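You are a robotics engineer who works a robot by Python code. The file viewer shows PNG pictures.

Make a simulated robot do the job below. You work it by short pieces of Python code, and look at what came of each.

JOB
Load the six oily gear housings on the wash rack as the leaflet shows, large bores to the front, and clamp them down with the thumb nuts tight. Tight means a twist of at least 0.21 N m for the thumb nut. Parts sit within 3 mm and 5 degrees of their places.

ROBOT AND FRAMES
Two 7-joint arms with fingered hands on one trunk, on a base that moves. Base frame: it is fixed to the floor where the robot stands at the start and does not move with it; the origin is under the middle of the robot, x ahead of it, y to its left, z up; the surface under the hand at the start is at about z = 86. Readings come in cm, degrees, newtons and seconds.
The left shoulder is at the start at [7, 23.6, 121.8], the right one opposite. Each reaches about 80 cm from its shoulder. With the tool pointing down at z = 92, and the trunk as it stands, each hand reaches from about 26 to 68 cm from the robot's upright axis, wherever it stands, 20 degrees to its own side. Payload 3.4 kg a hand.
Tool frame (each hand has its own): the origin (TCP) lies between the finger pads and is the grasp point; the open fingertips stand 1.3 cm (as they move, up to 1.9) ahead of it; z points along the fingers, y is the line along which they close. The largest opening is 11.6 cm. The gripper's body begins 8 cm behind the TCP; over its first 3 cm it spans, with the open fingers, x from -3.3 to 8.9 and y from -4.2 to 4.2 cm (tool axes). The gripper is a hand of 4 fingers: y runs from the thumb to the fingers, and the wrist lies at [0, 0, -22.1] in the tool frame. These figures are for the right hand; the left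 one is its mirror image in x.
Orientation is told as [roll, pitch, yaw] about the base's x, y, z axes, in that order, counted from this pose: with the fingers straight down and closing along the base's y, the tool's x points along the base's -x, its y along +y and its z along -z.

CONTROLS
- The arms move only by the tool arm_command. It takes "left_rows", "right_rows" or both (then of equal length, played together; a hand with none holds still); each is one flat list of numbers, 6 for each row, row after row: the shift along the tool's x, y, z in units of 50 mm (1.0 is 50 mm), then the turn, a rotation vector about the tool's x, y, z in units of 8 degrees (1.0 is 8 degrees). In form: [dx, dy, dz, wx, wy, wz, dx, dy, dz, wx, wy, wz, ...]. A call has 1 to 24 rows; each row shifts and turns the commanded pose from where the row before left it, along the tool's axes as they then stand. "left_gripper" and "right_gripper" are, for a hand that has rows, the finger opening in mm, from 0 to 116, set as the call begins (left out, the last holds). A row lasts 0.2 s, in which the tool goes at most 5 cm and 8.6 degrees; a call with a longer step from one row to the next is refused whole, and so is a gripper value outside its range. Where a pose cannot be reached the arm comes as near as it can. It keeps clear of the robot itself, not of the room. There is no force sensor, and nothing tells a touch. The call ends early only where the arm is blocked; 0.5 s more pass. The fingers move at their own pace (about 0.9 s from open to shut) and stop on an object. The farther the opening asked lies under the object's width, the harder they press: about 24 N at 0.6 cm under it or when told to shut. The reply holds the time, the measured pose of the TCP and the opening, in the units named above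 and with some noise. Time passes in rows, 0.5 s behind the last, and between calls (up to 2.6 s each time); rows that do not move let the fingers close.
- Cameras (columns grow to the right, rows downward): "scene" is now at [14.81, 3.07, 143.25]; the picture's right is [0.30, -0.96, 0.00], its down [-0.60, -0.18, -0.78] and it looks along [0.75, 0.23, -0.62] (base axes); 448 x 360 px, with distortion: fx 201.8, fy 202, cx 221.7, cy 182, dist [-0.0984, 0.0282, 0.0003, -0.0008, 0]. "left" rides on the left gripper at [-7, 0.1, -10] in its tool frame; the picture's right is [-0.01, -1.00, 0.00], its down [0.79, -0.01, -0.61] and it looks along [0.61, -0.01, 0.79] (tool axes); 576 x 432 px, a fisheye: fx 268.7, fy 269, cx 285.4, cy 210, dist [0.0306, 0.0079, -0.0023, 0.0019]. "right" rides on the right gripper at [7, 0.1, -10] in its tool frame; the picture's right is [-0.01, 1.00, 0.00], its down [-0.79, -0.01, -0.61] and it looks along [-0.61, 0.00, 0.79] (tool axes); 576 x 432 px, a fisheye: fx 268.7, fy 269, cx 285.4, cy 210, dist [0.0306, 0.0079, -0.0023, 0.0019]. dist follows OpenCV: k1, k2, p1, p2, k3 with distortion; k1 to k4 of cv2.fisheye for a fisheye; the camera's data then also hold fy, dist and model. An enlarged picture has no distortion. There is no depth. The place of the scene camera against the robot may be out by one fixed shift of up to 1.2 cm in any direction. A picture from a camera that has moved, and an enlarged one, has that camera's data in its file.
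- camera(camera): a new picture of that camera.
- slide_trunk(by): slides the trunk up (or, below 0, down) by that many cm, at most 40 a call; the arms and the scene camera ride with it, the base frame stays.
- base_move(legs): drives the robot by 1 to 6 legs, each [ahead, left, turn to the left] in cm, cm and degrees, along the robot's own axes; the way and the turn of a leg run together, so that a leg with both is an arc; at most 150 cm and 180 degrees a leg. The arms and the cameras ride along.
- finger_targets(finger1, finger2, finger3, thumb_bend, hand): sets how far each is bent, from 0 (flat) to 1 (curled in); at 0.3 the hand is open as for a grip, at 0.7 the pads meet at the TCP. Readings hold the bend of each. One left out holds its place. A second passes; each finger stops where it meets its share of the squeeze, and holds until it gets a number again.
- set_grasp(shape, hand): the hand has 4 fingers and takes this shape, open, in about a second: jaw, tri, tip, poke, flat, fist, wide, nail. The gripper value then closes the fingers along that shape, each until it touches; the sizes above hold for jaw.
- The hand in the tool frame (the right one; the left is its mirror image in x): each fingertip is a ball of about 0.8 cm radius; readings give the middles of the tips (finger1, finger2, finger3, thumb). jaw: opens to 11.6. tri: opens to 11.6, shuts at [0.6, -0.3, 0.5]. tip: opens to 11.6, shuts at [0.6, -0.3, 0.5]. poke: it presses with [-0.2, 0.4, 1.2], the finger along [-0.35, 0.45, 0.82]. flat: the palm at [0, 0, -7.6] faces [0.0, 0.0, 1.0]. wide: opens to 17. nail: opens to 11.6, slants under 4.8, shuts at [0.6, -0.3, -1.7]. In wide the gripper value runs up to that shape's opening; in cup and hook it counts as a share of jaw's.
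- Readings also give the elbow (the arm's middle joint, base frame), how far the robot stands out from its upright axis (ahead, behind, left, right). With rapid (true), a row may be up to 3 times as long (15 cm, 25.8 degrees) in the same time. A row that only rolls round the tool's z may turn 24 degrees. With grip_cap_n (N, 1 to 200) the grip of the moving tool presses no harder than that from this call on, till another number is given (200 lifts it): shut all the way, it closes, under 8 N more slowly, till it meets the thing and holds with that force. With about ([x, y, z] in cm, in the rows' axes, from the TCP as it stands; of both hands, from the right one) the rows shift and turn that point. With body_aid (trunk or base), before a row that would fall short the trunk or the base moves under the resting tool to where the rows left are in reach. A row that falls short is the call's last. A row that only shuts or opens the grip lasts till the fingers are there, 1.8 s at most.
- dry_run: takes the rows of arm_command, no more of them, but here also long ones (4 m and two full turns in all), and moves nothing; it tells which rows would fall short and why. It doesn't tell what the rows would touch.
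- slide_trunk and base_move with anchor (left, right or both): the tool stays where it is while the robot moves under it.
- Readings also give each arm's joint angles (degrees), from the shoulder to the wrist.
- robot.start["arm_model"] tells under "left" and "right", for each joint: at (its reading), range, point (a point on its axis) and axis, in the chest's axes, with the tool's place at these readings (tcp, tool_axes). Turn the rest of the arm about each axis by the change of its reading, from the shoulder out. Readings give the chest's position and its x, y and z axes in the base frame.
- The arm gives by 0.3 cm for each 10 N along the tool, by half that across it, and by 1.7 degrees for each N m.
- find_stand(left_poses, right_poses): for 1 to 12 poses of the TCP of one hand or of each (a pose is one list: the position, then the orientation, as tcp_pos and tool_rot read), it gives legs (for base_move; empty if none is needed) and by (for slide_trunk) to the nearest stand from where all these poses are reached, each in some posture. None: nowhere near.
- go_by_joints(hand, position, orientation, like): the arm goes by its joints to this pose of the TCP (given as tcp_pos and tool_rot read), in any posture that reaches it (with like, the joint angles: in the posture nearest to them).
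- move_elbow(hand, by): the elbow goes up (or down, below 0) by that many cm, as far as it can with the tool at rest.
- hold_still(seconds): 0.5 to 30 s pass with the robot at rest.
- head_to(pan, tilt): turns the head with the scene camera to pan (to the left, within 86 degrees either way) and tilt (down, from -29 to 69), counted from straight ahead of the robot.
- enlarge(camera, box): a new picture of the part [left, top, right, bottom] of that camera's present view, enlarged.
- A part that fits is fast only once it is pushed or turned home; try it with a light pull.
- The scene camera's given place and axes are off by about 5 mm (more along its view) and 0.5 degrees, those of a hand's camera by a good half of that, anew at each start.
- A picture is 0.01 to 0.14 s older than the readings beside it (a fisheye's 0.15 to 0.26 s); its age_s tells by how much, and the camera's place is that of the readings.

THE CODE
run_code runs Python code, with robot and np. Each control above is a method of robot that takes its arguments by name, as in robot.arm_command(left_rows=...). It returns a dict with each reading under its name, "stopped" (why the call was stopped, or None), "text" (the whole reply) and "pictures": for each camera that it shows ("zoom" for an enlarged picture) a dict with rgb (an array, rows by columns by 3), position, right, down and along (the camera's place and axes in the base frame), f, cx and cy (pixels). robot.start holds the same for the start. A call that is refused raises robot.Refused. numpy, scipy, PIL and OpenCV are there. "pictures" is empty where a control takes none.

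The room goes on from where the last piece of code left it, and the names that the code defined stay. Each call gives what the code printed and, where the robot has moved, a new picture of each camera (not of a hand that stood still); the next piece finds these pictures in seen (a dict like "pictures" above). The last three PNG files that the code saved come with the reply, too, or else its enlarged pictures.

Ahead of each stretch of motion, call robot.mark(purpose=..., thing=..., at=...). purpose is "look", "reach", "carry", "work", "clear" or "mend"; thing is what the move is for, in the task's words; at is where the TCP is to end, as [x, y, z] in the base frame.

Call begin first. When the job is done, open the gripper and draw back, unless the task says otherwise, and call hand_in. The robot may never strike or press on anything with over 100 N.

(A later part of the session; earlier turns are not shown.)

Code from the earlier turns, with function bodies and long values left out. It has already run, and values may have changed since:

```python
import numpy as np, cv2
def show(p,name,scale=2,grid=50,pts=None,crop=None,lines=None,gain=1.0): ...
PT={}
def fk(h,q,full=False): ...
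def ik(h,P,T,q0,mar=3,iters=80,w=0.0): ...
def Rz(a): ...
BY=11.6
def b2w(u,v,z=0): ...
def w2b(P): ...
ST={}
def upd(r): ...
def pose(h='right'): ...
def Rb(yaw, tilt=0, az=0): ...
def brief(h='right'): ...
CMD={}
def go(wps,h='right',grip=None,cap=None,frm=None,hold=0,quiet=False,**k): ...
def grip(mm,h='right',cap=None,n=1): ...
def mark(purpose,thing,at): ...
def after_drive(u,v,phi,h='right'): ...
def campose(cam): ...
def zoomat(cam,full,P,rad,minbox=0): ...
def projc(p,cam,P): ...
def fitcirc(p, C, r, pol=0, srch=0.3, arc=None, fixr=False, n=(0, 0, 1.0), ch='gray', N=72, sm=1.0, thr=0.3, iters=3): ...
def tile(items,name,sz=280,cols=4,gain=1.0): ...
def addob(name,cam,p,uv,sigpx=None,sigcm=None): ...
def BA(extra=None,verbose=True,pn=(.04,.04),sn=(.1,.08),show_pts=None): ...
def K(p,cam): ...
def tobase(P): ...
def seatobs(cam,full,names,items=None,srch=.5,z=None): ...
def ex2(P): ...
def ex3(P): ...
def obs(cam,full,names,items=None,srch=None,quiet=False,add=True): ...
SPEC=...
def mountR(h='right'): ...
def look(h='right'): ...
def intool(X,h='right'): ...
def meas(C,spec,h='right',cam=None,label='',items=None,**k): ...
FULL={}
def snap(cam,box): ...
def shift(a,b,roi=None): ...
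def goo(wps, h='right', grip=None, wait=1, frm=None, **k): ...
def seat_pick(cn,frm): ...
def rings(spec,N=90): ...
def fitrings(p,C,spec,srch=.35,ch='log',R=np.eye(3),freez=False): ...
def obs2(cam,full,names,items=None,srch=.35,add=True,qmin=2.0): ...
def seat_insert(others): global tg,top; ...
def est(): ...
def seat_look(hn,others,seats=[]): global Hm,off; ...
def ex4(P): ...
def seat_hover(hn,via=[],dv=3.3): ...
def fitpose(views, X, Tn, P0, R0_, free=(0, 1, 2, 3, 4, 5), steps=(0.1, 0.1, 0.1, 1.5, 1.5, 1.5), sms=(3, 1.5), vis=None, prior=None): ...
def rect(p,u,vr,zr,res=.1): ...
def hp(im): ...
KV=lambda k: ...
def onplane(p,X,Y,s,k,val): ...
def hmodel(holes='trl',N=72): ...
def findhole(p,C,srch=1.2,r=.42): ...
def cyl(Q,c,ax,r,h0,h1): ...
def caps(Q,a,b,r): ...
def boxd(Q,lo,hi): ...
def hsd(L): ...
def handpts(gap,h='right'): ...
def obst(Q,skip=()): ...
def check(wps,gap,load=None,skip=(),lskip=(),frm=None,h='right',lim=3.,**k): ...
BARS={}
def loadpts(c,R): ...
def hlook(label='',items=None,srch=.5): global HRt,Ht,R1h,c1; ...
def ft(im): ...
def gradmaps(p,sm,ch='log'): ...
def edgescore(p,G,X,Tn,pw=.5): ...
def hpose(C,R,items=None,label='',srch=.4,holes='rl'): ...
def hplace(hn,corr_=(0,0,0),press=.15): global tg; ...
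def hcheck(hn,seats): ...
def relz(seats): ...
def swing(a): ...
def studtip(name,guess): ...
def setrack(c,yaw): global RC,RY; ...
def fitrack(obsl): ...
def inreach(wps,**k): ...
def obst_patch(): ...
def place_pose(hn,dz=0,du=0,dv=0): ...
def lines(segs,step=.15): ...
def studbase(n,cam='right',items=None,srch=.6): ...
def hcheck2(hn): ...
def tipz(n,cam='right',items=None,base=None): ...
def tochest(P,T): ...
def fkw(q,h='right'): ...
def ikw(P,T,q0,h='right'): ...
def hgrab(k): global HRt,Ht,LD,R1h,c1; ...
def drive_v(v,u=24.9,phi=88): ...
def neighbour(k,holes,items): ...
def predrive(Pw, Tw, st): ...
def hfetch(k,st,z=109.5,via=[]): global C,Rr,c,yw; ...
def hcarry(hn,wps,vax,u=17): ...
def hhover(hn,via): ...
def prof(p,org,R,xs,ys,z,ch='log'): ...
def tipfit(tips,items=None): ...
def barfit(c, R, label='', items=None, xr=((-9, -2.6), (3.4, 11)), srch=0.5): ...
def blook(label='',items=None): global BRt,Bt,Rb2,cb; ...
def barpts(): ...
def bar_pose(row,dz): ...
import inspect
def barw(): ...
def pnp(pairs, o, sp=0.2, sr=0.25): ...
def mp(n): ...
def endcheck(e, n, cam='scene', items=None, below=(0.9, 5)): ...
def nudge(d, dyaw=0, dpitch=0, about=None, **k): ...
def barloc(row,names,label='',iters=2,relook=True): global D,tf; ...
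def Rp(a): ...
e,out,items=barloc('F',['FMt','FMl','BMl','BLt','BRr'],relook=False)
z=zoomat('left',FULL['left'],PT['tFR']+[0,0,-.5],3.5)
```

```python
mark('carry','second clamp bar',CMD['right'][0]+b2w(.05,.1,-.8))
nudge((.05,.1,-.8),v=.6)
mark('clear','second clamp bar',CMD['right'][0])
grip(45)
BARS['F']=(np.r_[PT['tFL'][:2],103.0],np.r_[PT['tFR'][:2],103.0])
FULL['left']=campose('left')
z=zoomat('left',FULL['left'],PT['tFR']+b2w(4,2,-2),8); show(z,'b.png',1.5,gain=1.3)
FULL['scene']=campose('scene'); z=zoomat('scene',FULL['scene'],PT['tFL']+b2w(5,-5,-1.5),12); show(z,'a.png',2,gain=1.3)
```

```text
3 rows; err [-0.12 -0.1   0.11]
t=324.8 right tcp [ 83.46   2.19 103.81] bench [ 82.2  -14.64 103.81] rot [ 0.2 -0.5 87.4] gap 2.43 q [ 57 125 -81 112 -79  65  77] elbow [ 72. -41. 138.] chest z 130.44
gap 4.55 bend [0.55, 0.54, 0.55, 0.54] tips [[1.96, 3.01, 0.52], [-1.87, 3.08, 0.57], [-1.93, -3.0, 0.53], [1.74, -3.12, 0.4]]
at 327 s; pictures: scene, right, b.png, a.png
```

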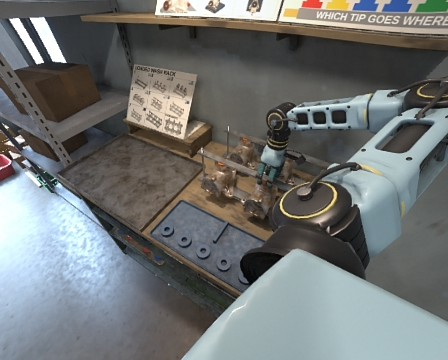

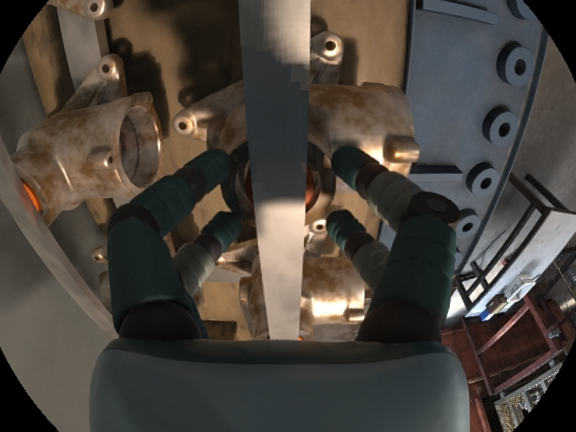

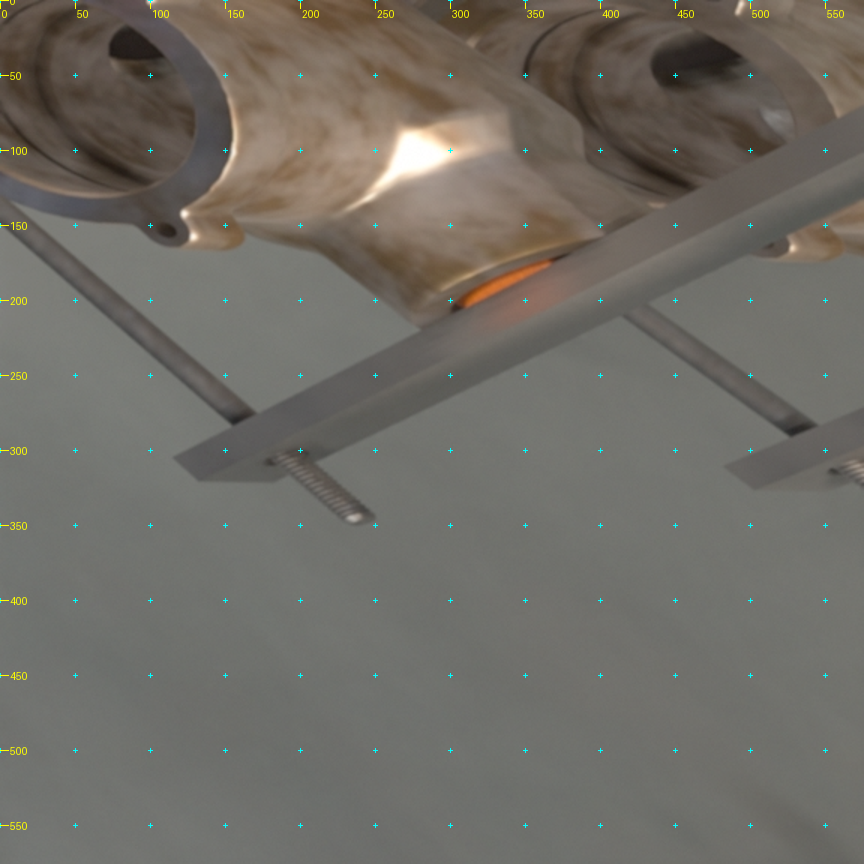

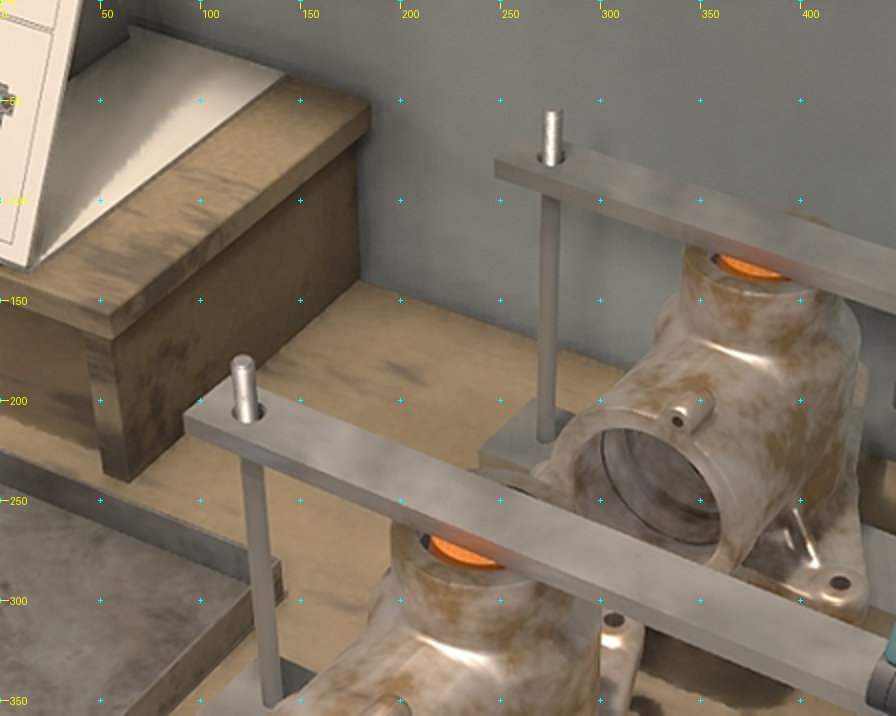

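```python
s=open('geo.py').read()
import re
def src(name):
    ms=list(re.finditer(r'^def '+name+r'\(',s,re.M))
    if not ms: print('--',name,'not in file'); return
    i=ms[-1].start(); m=re.search(r'^\S',s[i+4:].split('\n',1)[1],re.M); j=i+4+len(s[i+4:].split('\n',1)[0])+1+(m.start() if m else 10**6); print(s[i:j])
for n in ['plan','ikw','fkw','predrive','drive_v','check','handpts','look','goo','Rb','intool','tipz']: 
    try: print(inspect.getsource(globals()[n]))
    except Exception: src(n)
print({k:v for k,v in ST.items() if k not in('text','pictures')})
```

```text
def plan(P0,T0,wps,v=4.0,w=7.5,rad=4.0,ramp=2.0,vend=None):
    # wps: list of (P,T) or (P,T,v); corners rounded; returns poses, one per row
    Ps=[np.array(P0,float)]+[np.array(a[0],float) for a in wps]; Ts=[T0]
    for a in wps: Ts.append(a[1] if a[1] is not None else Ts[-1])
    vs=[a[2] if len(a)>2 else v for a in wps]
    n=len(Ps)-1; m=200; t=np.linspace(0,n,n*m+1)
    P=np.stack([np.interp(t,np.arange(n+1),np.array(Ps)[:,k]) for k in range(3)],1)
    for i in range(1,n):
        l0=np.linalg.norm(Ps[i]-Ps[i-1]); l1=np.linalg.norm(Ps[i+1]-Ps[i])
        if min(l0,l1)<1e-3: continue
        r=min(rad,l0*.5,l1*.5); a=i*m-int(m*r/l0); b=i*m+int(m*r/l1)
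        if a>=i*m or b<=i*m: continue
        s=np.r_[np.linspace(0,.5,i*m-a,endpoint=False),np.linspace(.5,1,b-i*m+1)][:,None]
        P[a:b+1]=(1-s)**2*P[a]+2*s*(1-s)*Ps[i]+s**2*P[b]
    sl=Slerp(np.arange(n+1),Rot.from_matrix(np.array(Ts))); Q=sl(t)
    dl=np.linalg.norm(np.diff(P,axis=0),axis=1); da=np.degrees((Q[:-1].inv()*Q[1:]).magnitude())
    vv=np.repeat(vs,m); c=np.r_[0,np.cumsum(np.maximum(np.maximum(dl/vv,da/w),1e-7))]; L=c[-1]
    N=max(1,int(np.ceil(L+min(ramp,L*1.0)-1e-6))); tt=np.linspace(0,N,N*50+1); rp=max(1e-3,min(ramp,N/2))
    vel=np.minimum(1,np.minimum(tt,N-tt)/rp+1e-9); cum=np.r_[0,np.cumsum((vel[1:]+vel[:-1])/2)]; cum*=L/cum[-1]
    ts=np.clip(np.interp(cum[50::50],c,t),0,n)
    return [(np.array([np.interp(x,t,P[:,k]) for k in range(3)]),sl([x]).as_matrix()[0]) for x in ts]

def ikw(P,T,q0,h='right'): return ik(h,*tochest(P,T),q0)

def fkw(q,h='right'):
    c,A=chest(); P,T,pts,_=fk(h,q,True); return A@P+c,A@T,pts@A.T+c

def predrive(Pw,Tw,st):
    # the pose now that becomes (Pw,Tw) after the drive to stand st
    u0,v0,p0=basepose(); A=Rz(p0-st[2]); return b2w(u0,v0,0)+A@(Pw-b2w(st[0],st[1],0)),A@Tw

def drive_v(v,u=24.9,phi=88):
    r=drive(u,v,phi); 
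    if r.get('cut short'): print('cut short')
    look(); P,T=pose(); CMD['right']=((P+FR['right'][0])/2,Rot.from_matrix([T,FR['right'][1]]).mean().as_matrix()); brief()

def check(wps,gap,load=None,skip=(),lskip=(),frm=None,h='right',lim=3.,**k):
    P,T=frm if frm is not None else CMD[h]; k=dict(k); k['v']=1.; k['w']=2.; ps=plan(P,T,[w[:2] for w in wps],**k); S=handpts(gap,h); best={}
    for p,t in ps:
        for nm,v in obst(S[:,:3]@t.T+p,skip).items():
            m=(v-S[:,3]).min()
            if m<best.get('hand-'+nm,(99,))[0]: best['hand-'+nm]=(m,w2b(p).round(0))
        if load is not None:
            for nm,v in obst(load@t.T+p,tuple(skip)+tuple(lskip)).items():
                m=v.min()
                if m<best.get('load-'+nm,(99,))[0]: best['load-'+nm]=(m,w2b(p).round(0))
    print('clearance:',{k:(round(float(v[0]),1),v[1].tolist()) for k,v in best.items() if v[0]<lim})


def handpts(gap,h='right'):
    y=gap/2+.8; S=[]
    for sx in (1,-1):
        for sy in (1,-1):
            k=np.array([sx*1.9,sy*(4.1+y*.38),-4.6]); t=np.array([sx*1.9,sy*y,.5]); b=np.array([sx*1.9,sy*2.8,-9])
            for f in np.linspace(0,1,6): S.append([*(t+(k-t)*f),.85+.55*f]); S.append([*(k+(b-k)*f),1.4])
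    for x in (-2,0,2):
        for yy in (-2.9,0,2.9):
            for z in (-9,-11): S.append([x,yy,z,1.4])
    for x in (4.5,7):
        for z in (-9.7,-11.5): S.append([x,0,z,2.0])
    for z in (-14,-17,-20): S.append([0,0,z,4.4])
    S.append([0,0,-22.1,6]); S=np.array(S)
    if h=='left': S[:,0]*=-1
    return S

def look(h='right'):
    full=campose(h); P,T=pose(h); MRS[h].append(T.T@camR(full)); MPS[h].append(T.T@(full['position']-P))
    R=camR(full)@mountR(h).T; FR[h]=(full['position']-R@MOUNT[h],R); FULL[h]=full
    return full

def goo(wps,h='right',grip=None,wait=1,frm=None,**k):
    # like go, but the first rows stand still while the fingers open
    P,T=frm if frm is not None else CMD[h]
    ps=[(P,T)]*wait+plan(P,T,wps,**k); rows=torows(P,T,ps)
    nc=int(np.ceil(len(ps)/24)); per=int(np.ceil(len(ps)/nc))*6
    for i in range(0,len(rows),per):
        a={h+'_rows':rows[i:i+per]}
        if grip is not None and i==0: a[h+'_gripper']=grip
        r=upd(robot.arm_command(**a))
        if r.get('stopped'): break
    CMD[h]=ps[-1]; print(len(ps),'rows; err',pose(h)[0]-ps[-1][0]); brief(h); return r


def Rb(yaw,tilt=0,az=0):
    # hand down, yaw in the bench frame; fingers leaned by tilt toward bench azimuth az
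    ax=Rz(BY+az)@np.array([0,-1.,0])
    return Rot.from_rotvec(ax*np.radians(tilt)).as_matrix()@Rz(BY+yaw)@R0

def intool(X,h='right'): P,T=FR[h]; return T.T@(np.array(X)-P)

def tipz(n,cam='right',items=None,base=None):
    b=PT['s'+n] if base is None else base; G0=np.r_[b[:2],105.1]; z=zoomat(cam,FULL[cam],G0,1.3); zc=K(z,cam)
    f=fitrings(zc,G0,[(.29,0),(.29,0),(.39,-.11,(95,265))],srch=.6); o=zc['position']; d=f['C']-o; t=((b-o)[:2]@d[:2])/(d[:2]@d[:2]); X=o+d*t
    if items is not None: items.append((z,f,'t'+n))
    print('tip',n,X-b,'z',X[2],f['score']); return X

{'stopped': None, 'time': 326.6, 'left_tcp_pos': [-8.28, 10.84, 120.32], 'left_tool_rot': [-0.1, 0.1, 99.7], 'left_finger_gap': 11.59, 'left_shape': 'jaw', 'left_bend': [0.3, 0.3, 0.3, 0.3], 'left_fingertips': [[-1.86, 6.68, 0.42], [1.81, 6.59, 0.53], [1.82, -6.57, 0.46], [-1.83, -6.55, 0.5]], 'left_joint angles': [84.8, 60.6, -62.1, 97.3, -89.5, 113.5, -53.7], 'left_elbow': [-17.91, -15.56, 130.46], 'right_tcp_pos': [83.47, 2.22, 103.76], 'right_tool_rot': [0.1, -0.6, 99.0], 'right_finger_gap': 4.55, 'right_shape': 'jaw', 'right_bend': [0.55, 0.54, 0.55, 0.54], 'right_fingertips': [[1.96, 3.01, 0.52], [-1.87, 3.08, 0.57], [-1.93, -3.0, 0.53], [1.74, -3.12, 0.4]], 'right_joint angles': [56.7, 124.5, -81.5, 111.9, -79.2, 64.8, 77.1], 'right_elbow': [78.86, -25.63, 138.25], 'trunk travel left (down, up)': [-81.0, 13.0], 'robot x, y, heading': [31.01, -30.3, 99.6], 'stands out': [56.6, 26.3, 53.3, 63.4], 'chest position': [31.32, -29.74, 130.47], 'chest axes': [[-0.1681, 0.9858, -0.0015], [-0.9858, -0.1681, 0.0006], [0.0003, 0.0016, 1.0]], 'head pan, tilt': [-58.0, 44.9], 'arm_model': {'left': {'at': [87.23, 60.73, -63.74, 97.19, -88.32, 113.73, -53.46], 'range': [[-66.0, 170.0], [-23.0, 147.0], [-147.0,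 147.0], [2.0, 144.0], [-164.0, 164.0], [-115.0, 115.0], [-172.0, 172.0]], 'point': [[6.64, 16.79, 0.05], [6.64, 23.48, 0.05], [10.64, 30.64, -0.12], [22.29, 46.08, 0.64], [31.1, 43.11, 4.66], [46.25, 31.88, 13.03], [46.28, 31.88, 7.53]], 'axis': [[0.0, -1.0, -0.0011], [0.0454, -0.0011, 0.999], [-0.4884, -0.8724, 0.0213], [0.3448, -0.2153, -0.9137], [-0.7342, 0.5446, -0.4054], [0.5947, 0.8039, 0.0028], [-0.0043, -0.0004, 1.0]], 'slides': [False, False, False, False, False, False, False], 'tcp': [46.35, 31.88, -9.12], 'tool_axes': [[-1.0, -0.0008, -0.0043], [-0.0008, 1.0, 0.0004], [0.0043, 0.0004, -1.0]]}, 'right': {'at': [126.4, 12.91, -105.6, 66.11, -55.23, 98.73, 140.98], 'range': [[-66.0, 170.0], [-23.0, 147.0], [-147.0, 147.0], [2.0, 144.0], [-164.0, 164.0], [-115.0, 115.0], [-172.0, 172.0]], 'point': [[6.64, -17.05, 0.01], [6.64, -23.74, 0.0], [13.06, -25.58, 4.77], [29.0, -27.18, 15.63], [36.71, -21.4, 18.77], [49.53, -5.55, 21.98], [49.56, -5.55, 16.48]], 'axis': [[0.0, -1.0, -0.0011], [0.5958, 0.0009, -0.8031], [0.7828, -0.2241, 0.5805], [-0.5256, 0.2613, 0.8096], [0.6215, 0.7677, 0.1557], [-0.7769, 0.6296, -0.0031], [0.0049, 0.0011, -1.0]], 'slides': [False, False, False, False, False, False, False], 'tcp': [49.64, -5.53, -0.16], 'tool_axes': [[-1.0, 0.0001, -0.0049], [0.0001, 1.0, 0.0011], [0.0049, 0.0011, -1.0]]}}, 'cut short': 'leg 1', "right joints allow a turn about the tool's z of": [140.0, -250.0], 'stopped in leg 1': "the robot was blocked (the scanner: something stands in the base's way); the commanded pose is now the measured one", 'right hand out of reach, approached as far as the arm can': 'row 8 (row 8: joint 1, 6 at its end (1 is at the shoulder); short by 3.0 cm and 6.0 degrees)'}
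at 327 s; pictures: none, as the robot has not moved
```

```python
src('ik'); src('fk'); src('tochest'); src('obst')
RNG=np.array(ST['arm_model']['right']['range'])
def manifold(P,T,st,cz,n=40,seed=0):
    c=b2w(st[0],st[1],cz); A=Rz(BY+st[2]); Pc=A.T@(P-c); Tc=A.T@T; rng=np.random.default_rng(seed); out=[]
    for i in range(n):
        q0=np.array([rng.uniform(-20,130),rng.uniform(20,140),rng.uniform(-130,-30),rng.uniform(40,140),rng.uniform(-140,-40),rng.uniform(20,100),rng.uniform(-100,140)])
        r=ik('right',Pc,Tc,q0); q=r[0] if isinstance(r,tuple) else r
        p,t,pts,_=fk('right',q,True)
        if np.linalg.norm(p-Pc)<.1 and np.abs(t-Tc).max()<.01 and (q>=RNG[:,0]-.1).all() and (q<=RNG[:,1]+.1).all(): out.append(np.r_[q,w2b(A@pts[3]+c)])
    out=np.array(out); return out[np.argsort(out[:,0])] if len(out) else out
for nm,P in [('w1',PT['w1']+[0,0,-1.5]),('w4',PT['w4']+[0,0,-1.5]),('n4',PT['n4'])]:
    m=manifold(P,Rb(135),(24.7,-60,88),130.4,n=24); print(nm); print(np.round(m[::3]).astype(int))
```

```text
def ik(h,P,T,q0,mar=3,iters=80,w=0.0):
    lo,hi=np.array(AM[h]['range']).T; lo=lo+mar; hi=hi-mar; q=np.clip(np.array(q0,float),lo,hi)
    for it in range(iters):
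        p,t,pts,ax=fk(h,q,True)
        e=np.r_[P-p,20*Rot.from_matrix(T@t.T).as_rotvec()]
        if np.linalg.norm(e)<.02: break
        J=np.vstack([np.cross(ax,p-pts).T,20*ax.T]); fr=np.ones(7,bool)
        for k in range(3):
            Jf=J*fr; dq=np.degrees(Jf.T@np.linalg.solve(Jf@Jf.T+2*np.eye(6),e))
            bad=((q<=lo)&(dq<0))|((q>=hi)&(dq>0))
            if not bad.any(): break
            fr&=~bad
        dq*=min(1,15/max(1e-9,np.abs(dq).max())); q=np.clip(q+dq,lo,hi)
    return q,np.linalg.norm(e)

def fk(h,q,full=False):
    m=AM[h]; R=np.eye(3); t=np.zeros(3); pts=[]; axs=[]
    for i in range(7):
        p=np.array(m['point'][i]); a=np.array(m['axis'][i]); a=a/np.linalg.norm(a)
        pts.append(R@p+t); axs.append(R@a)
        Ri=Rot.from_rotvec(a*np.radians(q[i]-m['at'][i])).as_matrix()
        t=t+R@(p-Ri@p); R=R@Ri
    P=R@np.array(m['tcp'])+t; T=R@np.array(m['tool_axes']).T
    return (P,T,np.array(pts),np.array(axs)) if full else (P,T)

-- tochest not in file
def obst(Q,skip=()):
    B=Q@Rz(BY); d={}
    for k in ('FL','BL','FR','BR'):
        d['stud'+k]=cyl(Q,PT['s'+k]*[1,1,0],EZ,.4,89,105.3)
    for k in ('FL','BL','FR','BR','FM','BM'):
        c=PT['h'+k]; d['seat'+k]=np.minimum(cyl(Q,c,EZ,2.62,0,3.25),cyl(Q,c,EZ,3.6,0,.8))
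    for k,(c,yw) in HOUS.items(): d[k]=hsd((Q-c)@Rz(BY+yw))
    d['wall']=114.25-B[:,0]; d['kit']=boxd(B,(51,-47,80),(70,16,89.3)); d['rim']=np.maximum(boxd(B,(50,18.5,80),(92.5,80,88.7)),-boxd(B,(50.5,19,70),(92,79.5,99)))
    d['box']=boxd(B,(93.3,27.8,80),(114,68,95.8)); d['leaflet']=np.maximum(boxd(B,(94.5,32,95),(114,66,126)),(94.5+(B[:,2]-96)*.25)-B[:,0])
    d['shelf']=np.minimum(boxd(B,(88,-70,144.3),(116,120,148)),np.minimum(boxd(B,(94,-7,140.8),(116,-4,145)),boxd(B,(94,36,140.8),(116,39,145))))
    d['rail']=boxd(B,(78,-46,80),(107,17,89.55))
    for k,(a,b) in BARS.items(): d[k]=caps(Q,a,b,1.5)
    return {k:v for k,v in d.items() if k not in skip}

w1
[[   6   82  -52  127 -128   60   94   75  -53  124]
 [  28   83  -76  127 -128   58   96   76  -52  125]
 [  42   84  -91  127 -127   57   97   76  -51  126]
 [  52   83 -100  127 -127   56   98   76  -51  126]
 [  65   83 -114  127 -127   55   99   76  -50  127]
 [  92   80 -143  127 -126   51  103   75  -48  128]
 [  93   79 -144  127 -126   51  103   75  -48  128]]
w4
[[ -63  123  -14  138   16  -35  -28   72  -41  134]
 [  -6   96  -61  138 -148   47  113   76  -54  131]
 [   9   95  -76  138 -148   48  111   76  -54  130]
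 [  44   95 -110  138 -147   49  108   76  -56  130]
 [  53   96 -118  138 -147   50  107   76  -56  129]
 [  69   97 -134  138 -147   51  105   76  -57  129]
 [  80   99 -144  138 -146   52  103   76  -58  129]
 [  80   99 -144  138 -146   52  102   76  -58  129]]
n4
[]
at 327 s; pictures: none, as the robot has not moved
```

```python
def rep(nm,P,T,st,cz):
    m=manifold(P,T,st,cz,n=20)
    m=m[(m[:,4]<0)] if len(m) else m
    if not len(m): print(nm,st,cz,'none'); return
    i=np.argmin(np.abs(m[:,0]-45)); print(nm,st,cz,len(m),'q1 %d..%d'%(m[0,0],m[-1,0]),np.round(m[i]).astype(int))
for cz in (130.4,135,138):
    for st in [(24.7,-61,88),(17,-59,88)]:
        for nm,P in [('w1',PT['w1']+[0,0,-1.5]),('w3+4',PT['w3']+[0,0,3]),('w4+4',PT['w4']+[0,0,3]),('n2+4',PT['n2']+[0,0,4]),('n3+4',PT['n3']+[0,0,4]),('n4+4',PT['n4']+[0,0,4])]:
            rep(nm,P,Rb(135),st,cz)
    rep('FR',PT['tFR']+[0,0,2],Rb(135),(24.7,-61,88),cz); rep('BR',PT['tBR']+[0,0,-3],Rb(135),(24.7,-61,88),cz)
    rep('BL',PT['tBL']+[0,0,-3],Rb(135),(24.7,-3,88),cz); rep('FL',PT['tFL']+[0,0,-3],Rb(135),(24.7,-22,88),cz)
```

```text
w1 (24.7, -61, 88) 130.4 16 q1 6..93 [  43   82  -90  125 -126   58   97   76  -52  126]
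w3+4 (24.7, -61, 88) 130.4 none
w4+4 (24.7, -61, 88) 130.4 none
n2+4 (24.7, -61, 88) 130.4 none
n3+4 (24.7, -61, 88) 130.4 none
n4+4 (24.7, -61, 88) 130.4 none
w1 (17, -59, 88) 130.4 16 q1 6..96 [  43   93  -93  121 -118   48   82   68  -53  129]
w3+4 (17, -59, 88) 130.4 17 q1 -45..110 [  48  111 -101  135 -121   46   79   67  -60  135]
w4+4 (17, -59, 88) 130.4 17 q1 -40..105 [  47  116 -106  138 -126   42   79   66  -62  136]
n2+4 (17, -59, 88) 130.4 16 q1 9..106 [  45  104  -90  139 -121   55   88   68  -57  133]
n3+4 (17, -59, 88) 130.4 none
n4+4 (17, -59, 88) 130.4 none
FR (24.7, -61, 88) 130.4 18 q1 10..123 [ 48 133 -74 118 -72  63  27  70 -68 142]
BR (24.7, -61, 88) 130.4 16 q1 4..123 [ 48 104 -80  56 -64  70  -8  76 -59 133]
BL (24.7, -3, 88) 130.4 16 q1 4..125 [ 49  99 -82  43 -61  73 -17  76   1 132]
FL (24.7, -22, 88) 130.4 18 q1 -63..116 [ 42  93 -55  85 -87  77  36  76 -15 131]
w1 (24.7, -61, 88) 135 16 q1 2..85 [  45   76  -98  117 -130   52   99   75  -50  128]
w3+4 (24.7, -61, 88) 135 16 q1 2..86 [  46   91 -104  134 -137   52  103   76  -55  133]
w4+4 (24.7, -61, 88) 135 16 q1 -3..81 [  45   94 -109  137 -145   50  107   76  -56  134]
n2+4 (24.7, -61, 88) 135 16 q1 3..91 [  45   82  -95  135 -133   62  107   75  -52  130]
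n3+4 (24.7, -61, 88) 135 16 q1 1..87 [  45   86 -101  139 -140   60  111   76  -53  131]
n4+4 (24.7, -61, 88) 135 none
w1 (17, -59, 88) 135 16 q1 3..86 [  46   86 -101  113 -122   43   84   68  -51  131]
w3+4 (17, -59, 88) 135 17 q1 -57..92 [  47  102 -107  128 -128   41   85   68  -57  136]
w4+4 (17, -59, 88) 135 16 q1 0..89 [  49  106 -113  131 -135   38   87   68  -59  138]
n2+4 (17, -59, 88) 135 16 q1 4..94 [  45   96  -98  132 -128   51   92   68  -55  135]
n3+4 (17, -59, 88) 135 16 q1 2..91 [  49  101 -107  136 -134   48   94   68  -57  136]
n4+4 (17, -59, 88) 135 16 q1 1..86 [  49  106 -113  139 -140   45   96   68  -59  137]
FR (24.7, -61, 88) 135 18 q1 -11..121 [ 43 128 -79 116 -75  55  29  71 -66 146]
BR (24.7, -61, 88) 135 16 q1 0..129 [ 48  99 -88  52 -59  64 -11  76 -57 136]
BL (24.7, -3, 88) 135 17 q1 -46..124 [ 46  93 -89  38 -53  68 -20  76   3 134]
FL (24.7, -22, 88) 135 17 q1 -63..110 [ 49  89 -68  82 -88  71  35  76 -14 134]
w1 (24.7, -61, 88) 138 16 q1 1..80 [  45   71 -102  111 -131   48  100   74  -48  130]
w3+4 (24.7, -61, 88) 138 16 q1 0..81 [  46   85 -107  128 -141   49  106   76  -53  134]
w4+4 (24.7, -61, 88) 138 16 q1 -20..76 [  41   89 -109  132 -148   47  111   76  -55  135]
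n2+4 (24.7, -61, 88) 138 16 q1 1..86 [  45   78  -99  130 -136   59  109   75  -50  132]
n3+4 (24.7, -61, 88) 138 16 q1 -1..81 [  45   82 -105  134 -143   57  113   75  -52  133]
n4+4 (24.7, -61, 88) 138 16 q1 -3..76 [  47   84 -113  137 -150   55  117   76  -53  134]
w1 (17, -59, 88) 138 16 q1 3..80 [  45   81 -103  107 -124   39   86   68  -50  132]
w3+4 (17, -59, 88) 138 16 q1 0..84 [  46   96 -109  123 -132   38   90   68  -55  138]
w4+4 (17, -59, 88) 138 16 q1 -2..80 [  48  100 -116  125 -139   35   93   68  -57  139]
n2+4 (17, -59, 88) 138 16 q1 2..88 [  45   91 -102  127 -131   48   95   68  -53  136]
n3+4 (17, -59, 88) 138 16 q1 -1..84 [  46   96 -108  130 -138   45   98   68  -55  137]
n4+4 (17, -59, 88) 138 16 q1 -1..79 [  47   99 -115  133 -145   42  101   68  -56  138]
FR (24.7, -61, 88) 138 17 q1 -7..121 [ 44 125 -83 115 -78  51  31  72 -65 148]
BR (24.7, -61, 88) 138 17 q1 -46..145 [ 47  95 -92  48 -55  61 -13  76 -56 137]
BL (24.7, -3, 88) 138 15 q1 6..87 [ 43  88 -93  31 -45  65 -24  76   4 135]
FL (24.7, -22, 88) 138 18 q1 -63..108 [ 46  87 -69  80 -88  67  35  76 -13 136]
at 327 s; pictures: none, as the robot has not moved
```

```python
mark('clear','second clamp bar',CMD['right'][0]+[0,0,7])
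r=upd(robot.slide_trunk(by=7)); brief(); print(r.get('stopped'))
if pose()[0][2]>109.5:
    mark('reach','washer',after_drive(24.7,-60.5,88))
    ST.pop('cut short',None)
    drive_v(-60.5,u=24.7)
    FULL['scene']=campose('scene'); print(w2b(FULL['scene']['position']))
    for cam in ('scene','right'): print(cam,projc(FULL[cam],cam,[PT['w1'],PT['n4'],PT['tFR'],PT['tBR']]).round(0).tolist())
```

```text
t=328.1 right tcp [ 83.55   2.22 110.5 ] bench [ 82.29 -14.63 110.5 ] rot [ 0.1 -0.5 87.4] gap 4.55 q [ 56 125 -81 112 -79  65  77] elbow [ 72. -41. 145.] chest z 137.23
None
leg [-25.   -1.   -0.1] base [ 24.49 -60.11  87.9 ] odo [36.13, -54.3, 99.7] [ 24.47 -60.46   0.  ]
t=330.1 right tcp [ 88.66 -21.97 110.62] bench [ 82.43 -39.35 110.62] rot [ 0.1 -0.1 87.2] gap 4.55 q [ 56 124 -81 112 -79  66  77] elbow [ 72. -66. 145.] chest z 137.23
[ 32.82 -50.37 157.55]
scene [[219.0, 262.0], [240.0, 286.0], [273.0, 194.0], [292.0, 164.0]]
right [[456.0, 128.0], [494.0, 64.0], [302.0, 105.0], [46.0, 133.0]]
at 330 s; pictures: scene, right, left
```

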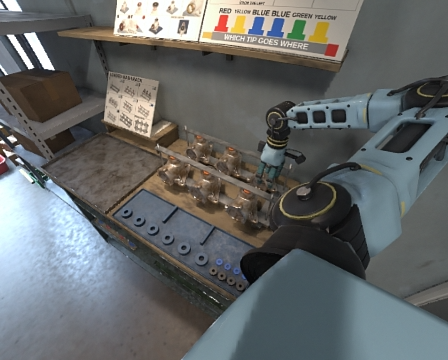

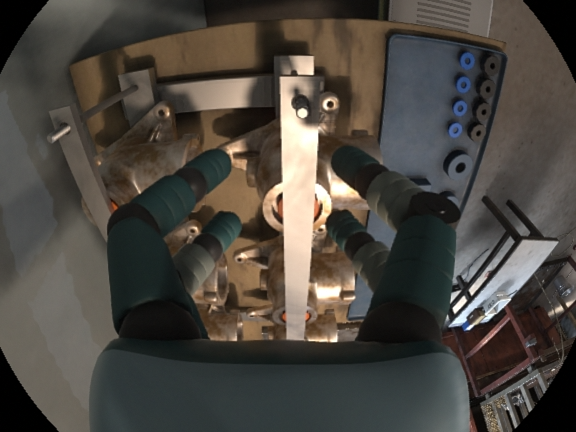

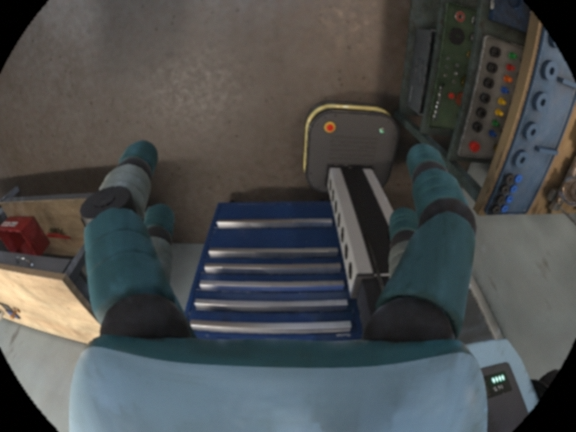

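```python
z=zoomat('right',FULL['right'],b2w(55.6,-39.5,87.3),8); show(z,'a.png',2,gain=1.3); zr=z
z=zoomat('scene',FULL['scene'],b2w(55.6,-39.5,87.3),8); show(z,'b.png',2.4,gain=1.3); zs=z
z=zoomat('right',FULL['right'],PT['tFR']+[0,0,-1],3); show(z,'c.png',1.3,gain=1.)
```

```text
at 330 s; pictures: a.png, b.png, c.png
```

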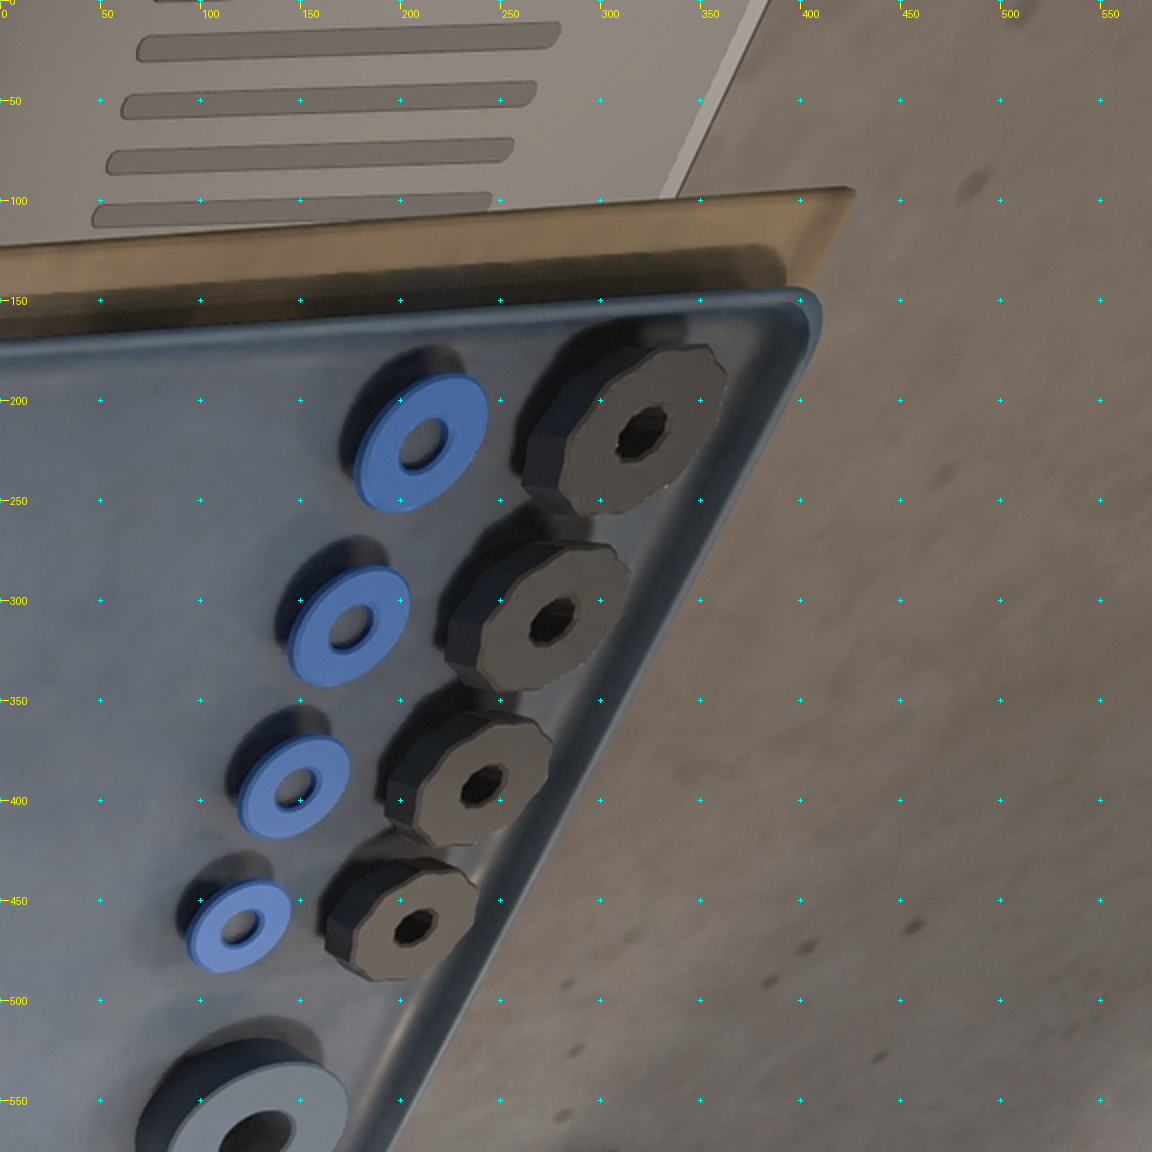

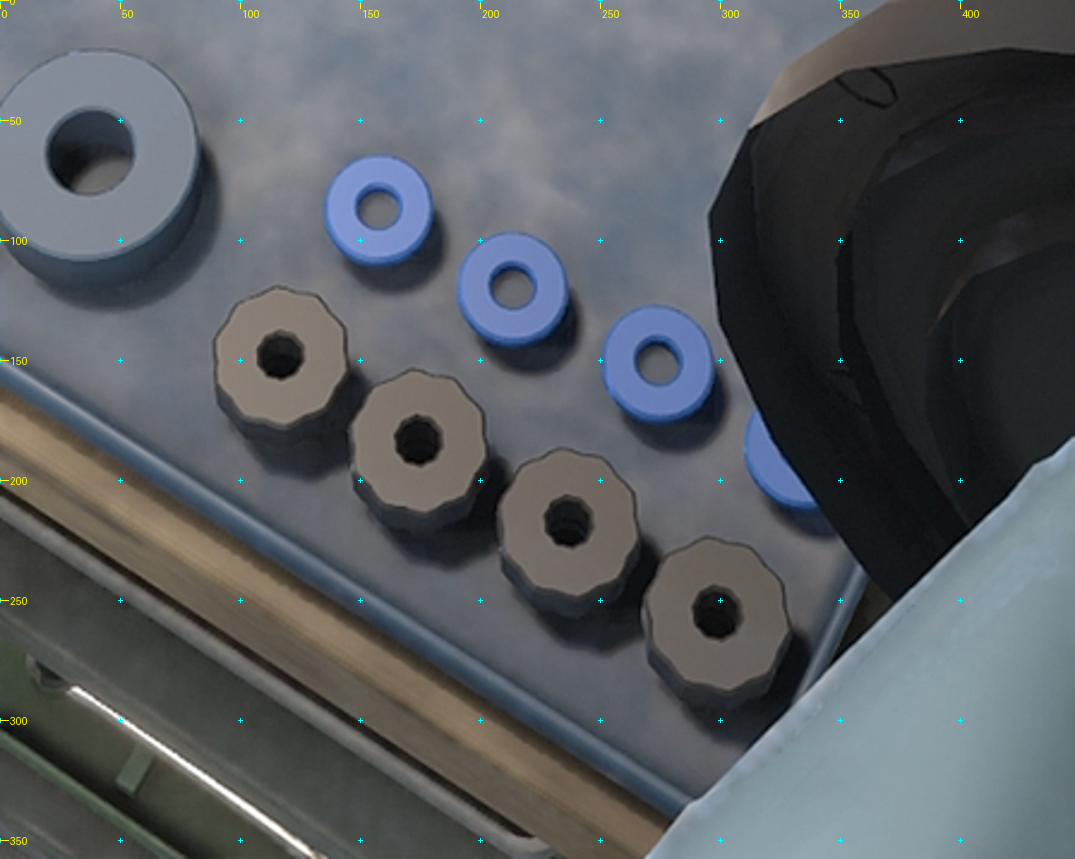

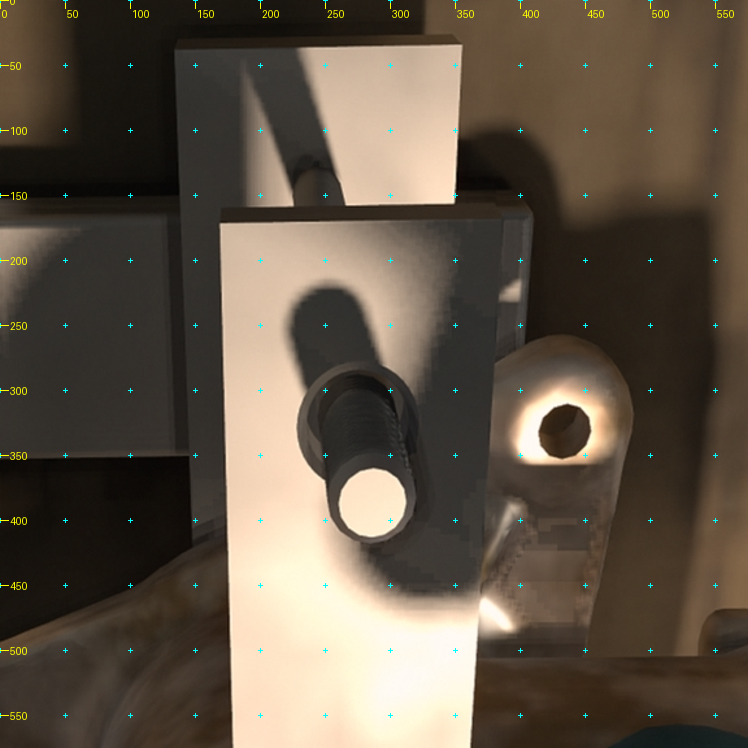

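```python
z=zoomat('right',FULL['right'],b2w(56,-43,87.3),3.8); show(z,'a.png',2,gain=2.2); zr=z
z=zoomat('scene',FULL['scene'],b2w(56,-36.5,87.3),4); show(z,'b.png',2.4,gain=2.0); zs=z
print(SPEC['w'],SPEC['n'])
```

```text
{'view': 2.0, 'r': 0.5, 'pol': -1, 'srch': 0.2, 'tol': 0.1, 'sig': 0.03, 'ch': 'blue'} {'view': 2.0, 'r': 0.5, 'pol': -1, 'srch': 0.2, 'tol': 0.06, 'sig': 0.03, 'ch': 'log'}
at 330 s; pictures: a.png, b.png
```

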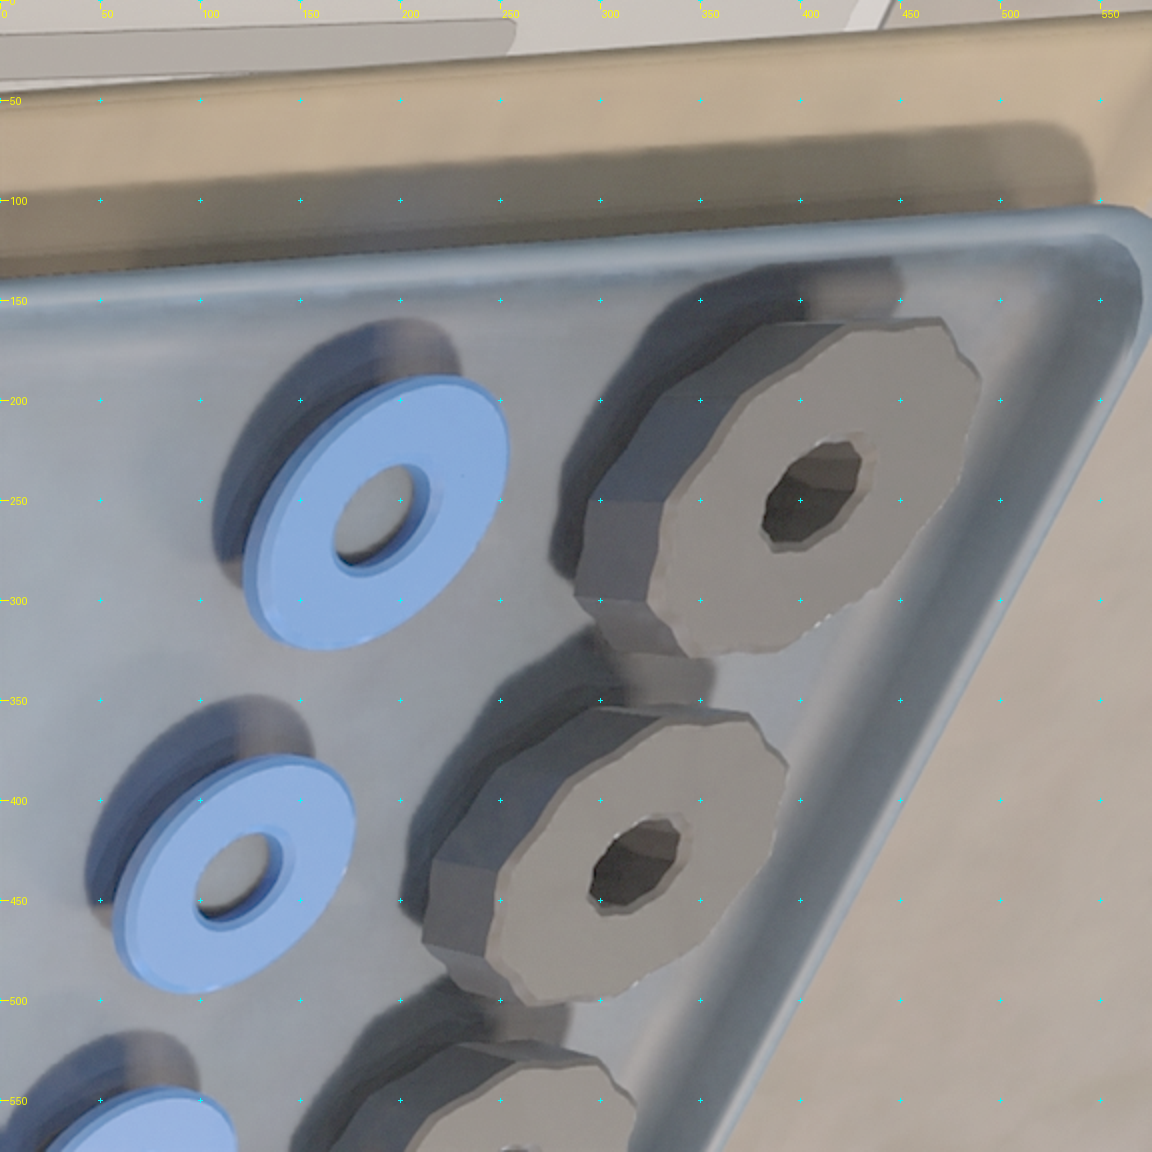

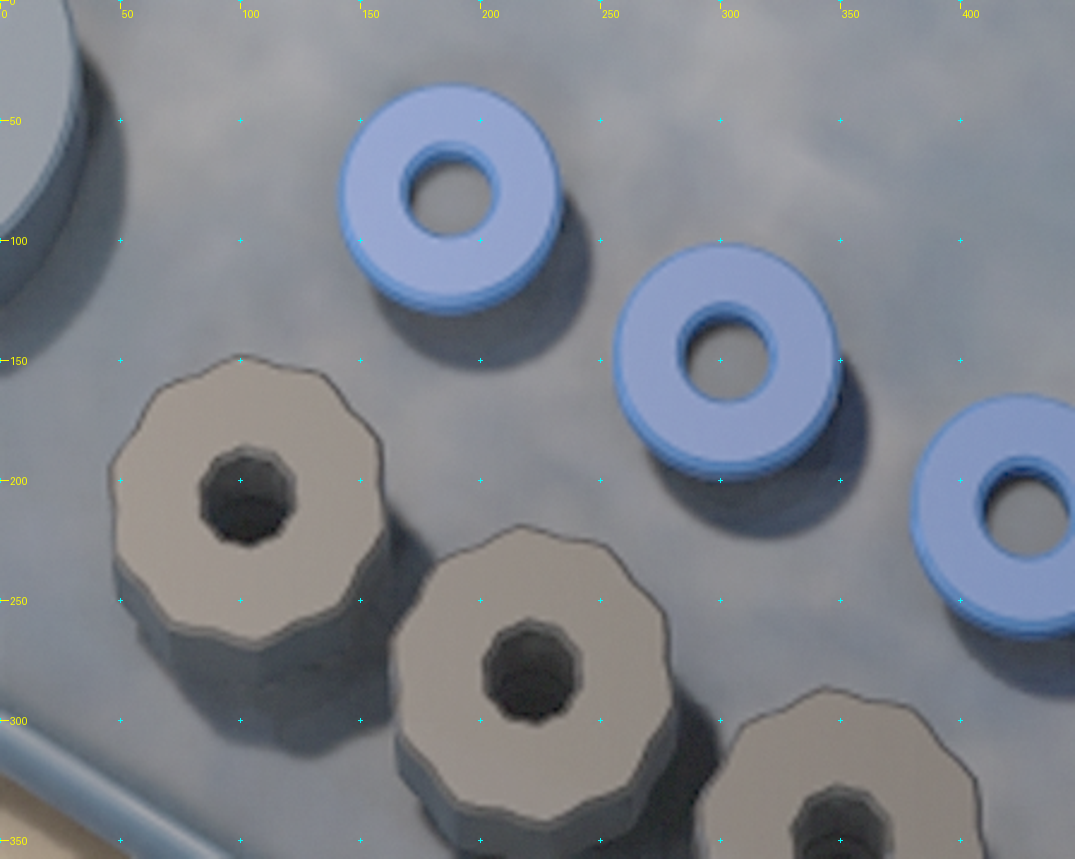

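```python
mark('reach','washer',CMD['right'][0])
r=upd(robot.set_grasp(shape='tri',hand='right')); print(r['text'][:1500])
look()
```

```text
time: 331.0
left_tcp_pos: [-3.09, -13.59, 127.34]
left_tool_rot: [-0.1, 0.1, 99.6]
left_finger_gap: 11.59
left_shape: jaw
left_bend: [0.3, 0.3, 0.3, 0.3]
left_fingertips: [[-1.86, 6.68, 0.42], [1.81, 6.59, 0.53], [1.82, -6.57, 0.46], [-1.83, -6.55, 0.5]]
left_joint angles: [85.3, 60.5, -62.1, 97.2, -89.2, 113.9, -53.6]
left_elbow: [-13.24, -39.75, 137.24]
right_tcp_pos: [88.64, -22.35, 110.74]
right_tool_rot: [0.1, -0.3, 98.8]
right_finger_gap: 11.48
right_shape: tri
right_bend: [0.31, 0.31, 0.31, 0.31]
right_fingertips: [[1.91, 6.53, 0.54], [-1.97, 6.58, 0.46], [-1.88, -6.43, 0.54], [1.79, -6.45, 0.5]]
right_joint angles: [56.4, 124.5, -80.8, 111.8, -78.8, 65.4, 77.0]
right_elbow: [83.87, -50.31, 144.83]
trunk travel left (down, up): [-87.9, 6.1]
robot x, y, heading: [36.14, -54.32, 99.7]
stands out: [56.5, 26.3, 53.3, 64.5]
chest position: [36.37, -54.37, 137.23]
chest axes: [[-0.165, 0.9863, -0.0011], [-0.9863, -0.165, 0.0006], [0.0004, 0.0011, 1.0]]
head pan, tilt: [-58.0, 44.9]
at 331 s; pictures: scene, right, left
```

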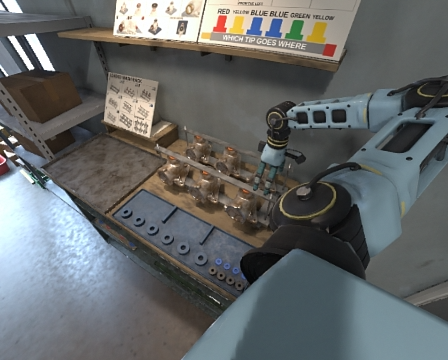

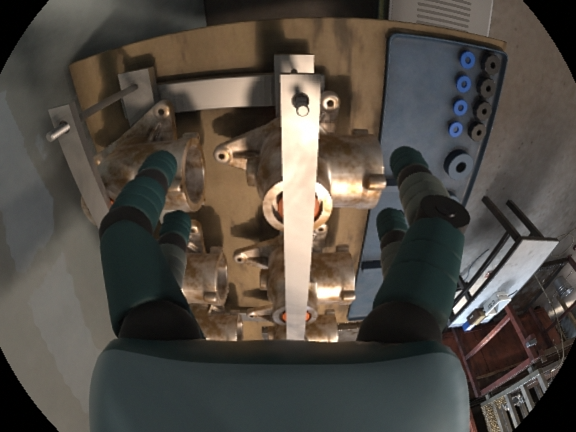

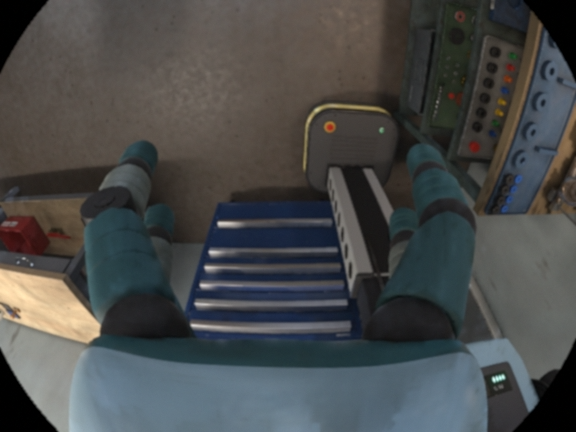

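```python
wps=[(b2w(72,-37,109),Rb(112),4),(b2w(64.5,-35.5,103),Rb(140))]
check(wps,7,rad=4)
if inreach(wps):
    mark('reach','washer',PT['w1'])
    go(wps,frm=CMD['right'],grip=34); look(); print(ST['right_fingertips'],ST['right_bend'])
```

```text
clearance: {}
dry 10 rows: every row is in reach
10 rows; err [ 0.09 -0.33  0.2 ]
t=334.1 right tcp [ 70.41 -22.14 103.2 ] bench [ 64.52 -35.85 103.2 ] rot [ -0.2   0.1 140.2] gap 3.32 q [  48  109  -81  136 -105   59   71] elbow [ 75. -60. 141.] chest z 137.1
[[1.93, 2.47, 0.51], [-1.94, 2.34, 0.51], [-1.9, -2.39, 0.51], [1.83, -2.5, 0.48]] [0.58, 0.59, 0.58, 0.59]
at 334 s; pictures: scene, right
```

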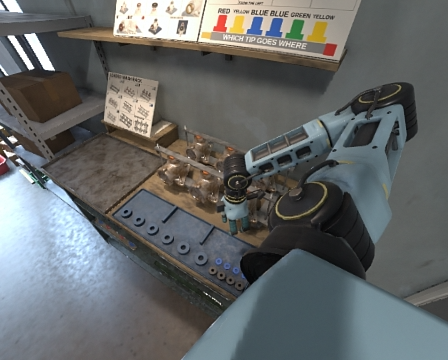

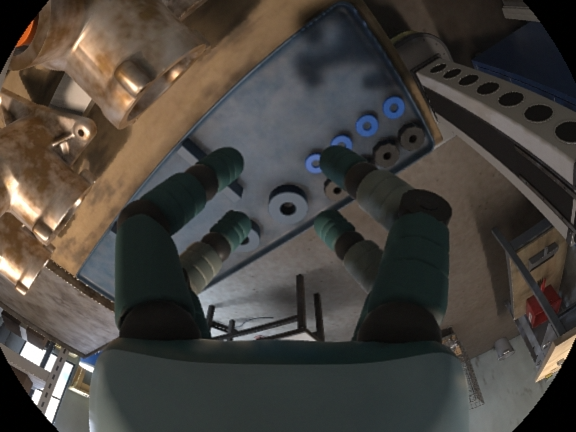

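```python
FULL['scene']=campose('scene')
items=[]; WV={}
def wfit(cam,C,srch=.5,freez=False,label='',items=None,ro=1.15,ri=.5):
    z=zoomat(cam,FULL[cam],C,1.9); zc=K(z,cam); g=fitrings(zc,C,[(ro,0),(ri,0)],srch=srch,ch='blue',freez=freez)
    if items is not None: items.append((z,g,label))
    return g,zc
for n in ['w3','w4']:
    g,zc=wfit('right',PT[n],label=n,items=items); print(n,w2b(g['C']),g['score'])
    for r0,arc in [(1.2,(-70,70)),(.48,(110,250))]:
        f=fitcirc(zc,g['C'],r0,srch=.15,ch='blue',pol=1 if r0>1 else -1); print('   r',f['r'],w2b(f['C']-g['C']))
for n in ['w1','w2','w3']:
    g,zc=wfit('scene',PT[n],label=n,items=items); print(n,w2b(g['C']),g['score'])
    for r0 in (1.2,.48):
        f=fitcirc(zc,g['C'],r0,srch=.15,ch='blue',pol=1 if r0>1 else -1); print('   r',f['r'],w2b(f['C']-g['C']))
tile(items,'a.png',sz=330,cols=3)
z=zoomat('right',FULL['right'],b2w(55,-42,87.3),6); show(z,'b.png',1.7,gain=2)
```

```text
w3 [ 57.66 -41.22  87.33] 3.0203702086972677
   r 1.1939241087803483 [ 0.06 -0.03  0.  ]
   r 0.45245324601076814 [ 0.06 -0.03  0.  ]
w4 [ 57.64 -44.62  87.33] 2.807039168847508
   r 1.2321849673384289 [ 0.11 -0.01  0.  ]
   r 0.4531568694563596 [ 0.06 -0.02  0.  ]
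w1 [ 57.61 -34.39  87.33] 3.781782643844465
   r 1.2274431389936873 [-0.09 -0.07  0.  ]
   r 0.4296347585914832 [-0.09 -0.07  0.  ]
w2 [ 57.6  -37.81  87.33] 3.947641054500947
   r 1.223141805515002 [-0.09 -0.05  0.  ]
   r 0.4417429121124782 [-0.07 -0.04  0.  ]
w3 [ 57.78 -41.27  87.33] 3.9152065066795174
   r 1.2175145073241322 [-0.09 -0.04  0.  ]
   r 0.4452563458445903 [-0.07 -0.04  0.  ]
at 334 s; pictures: a.png, b.png
```

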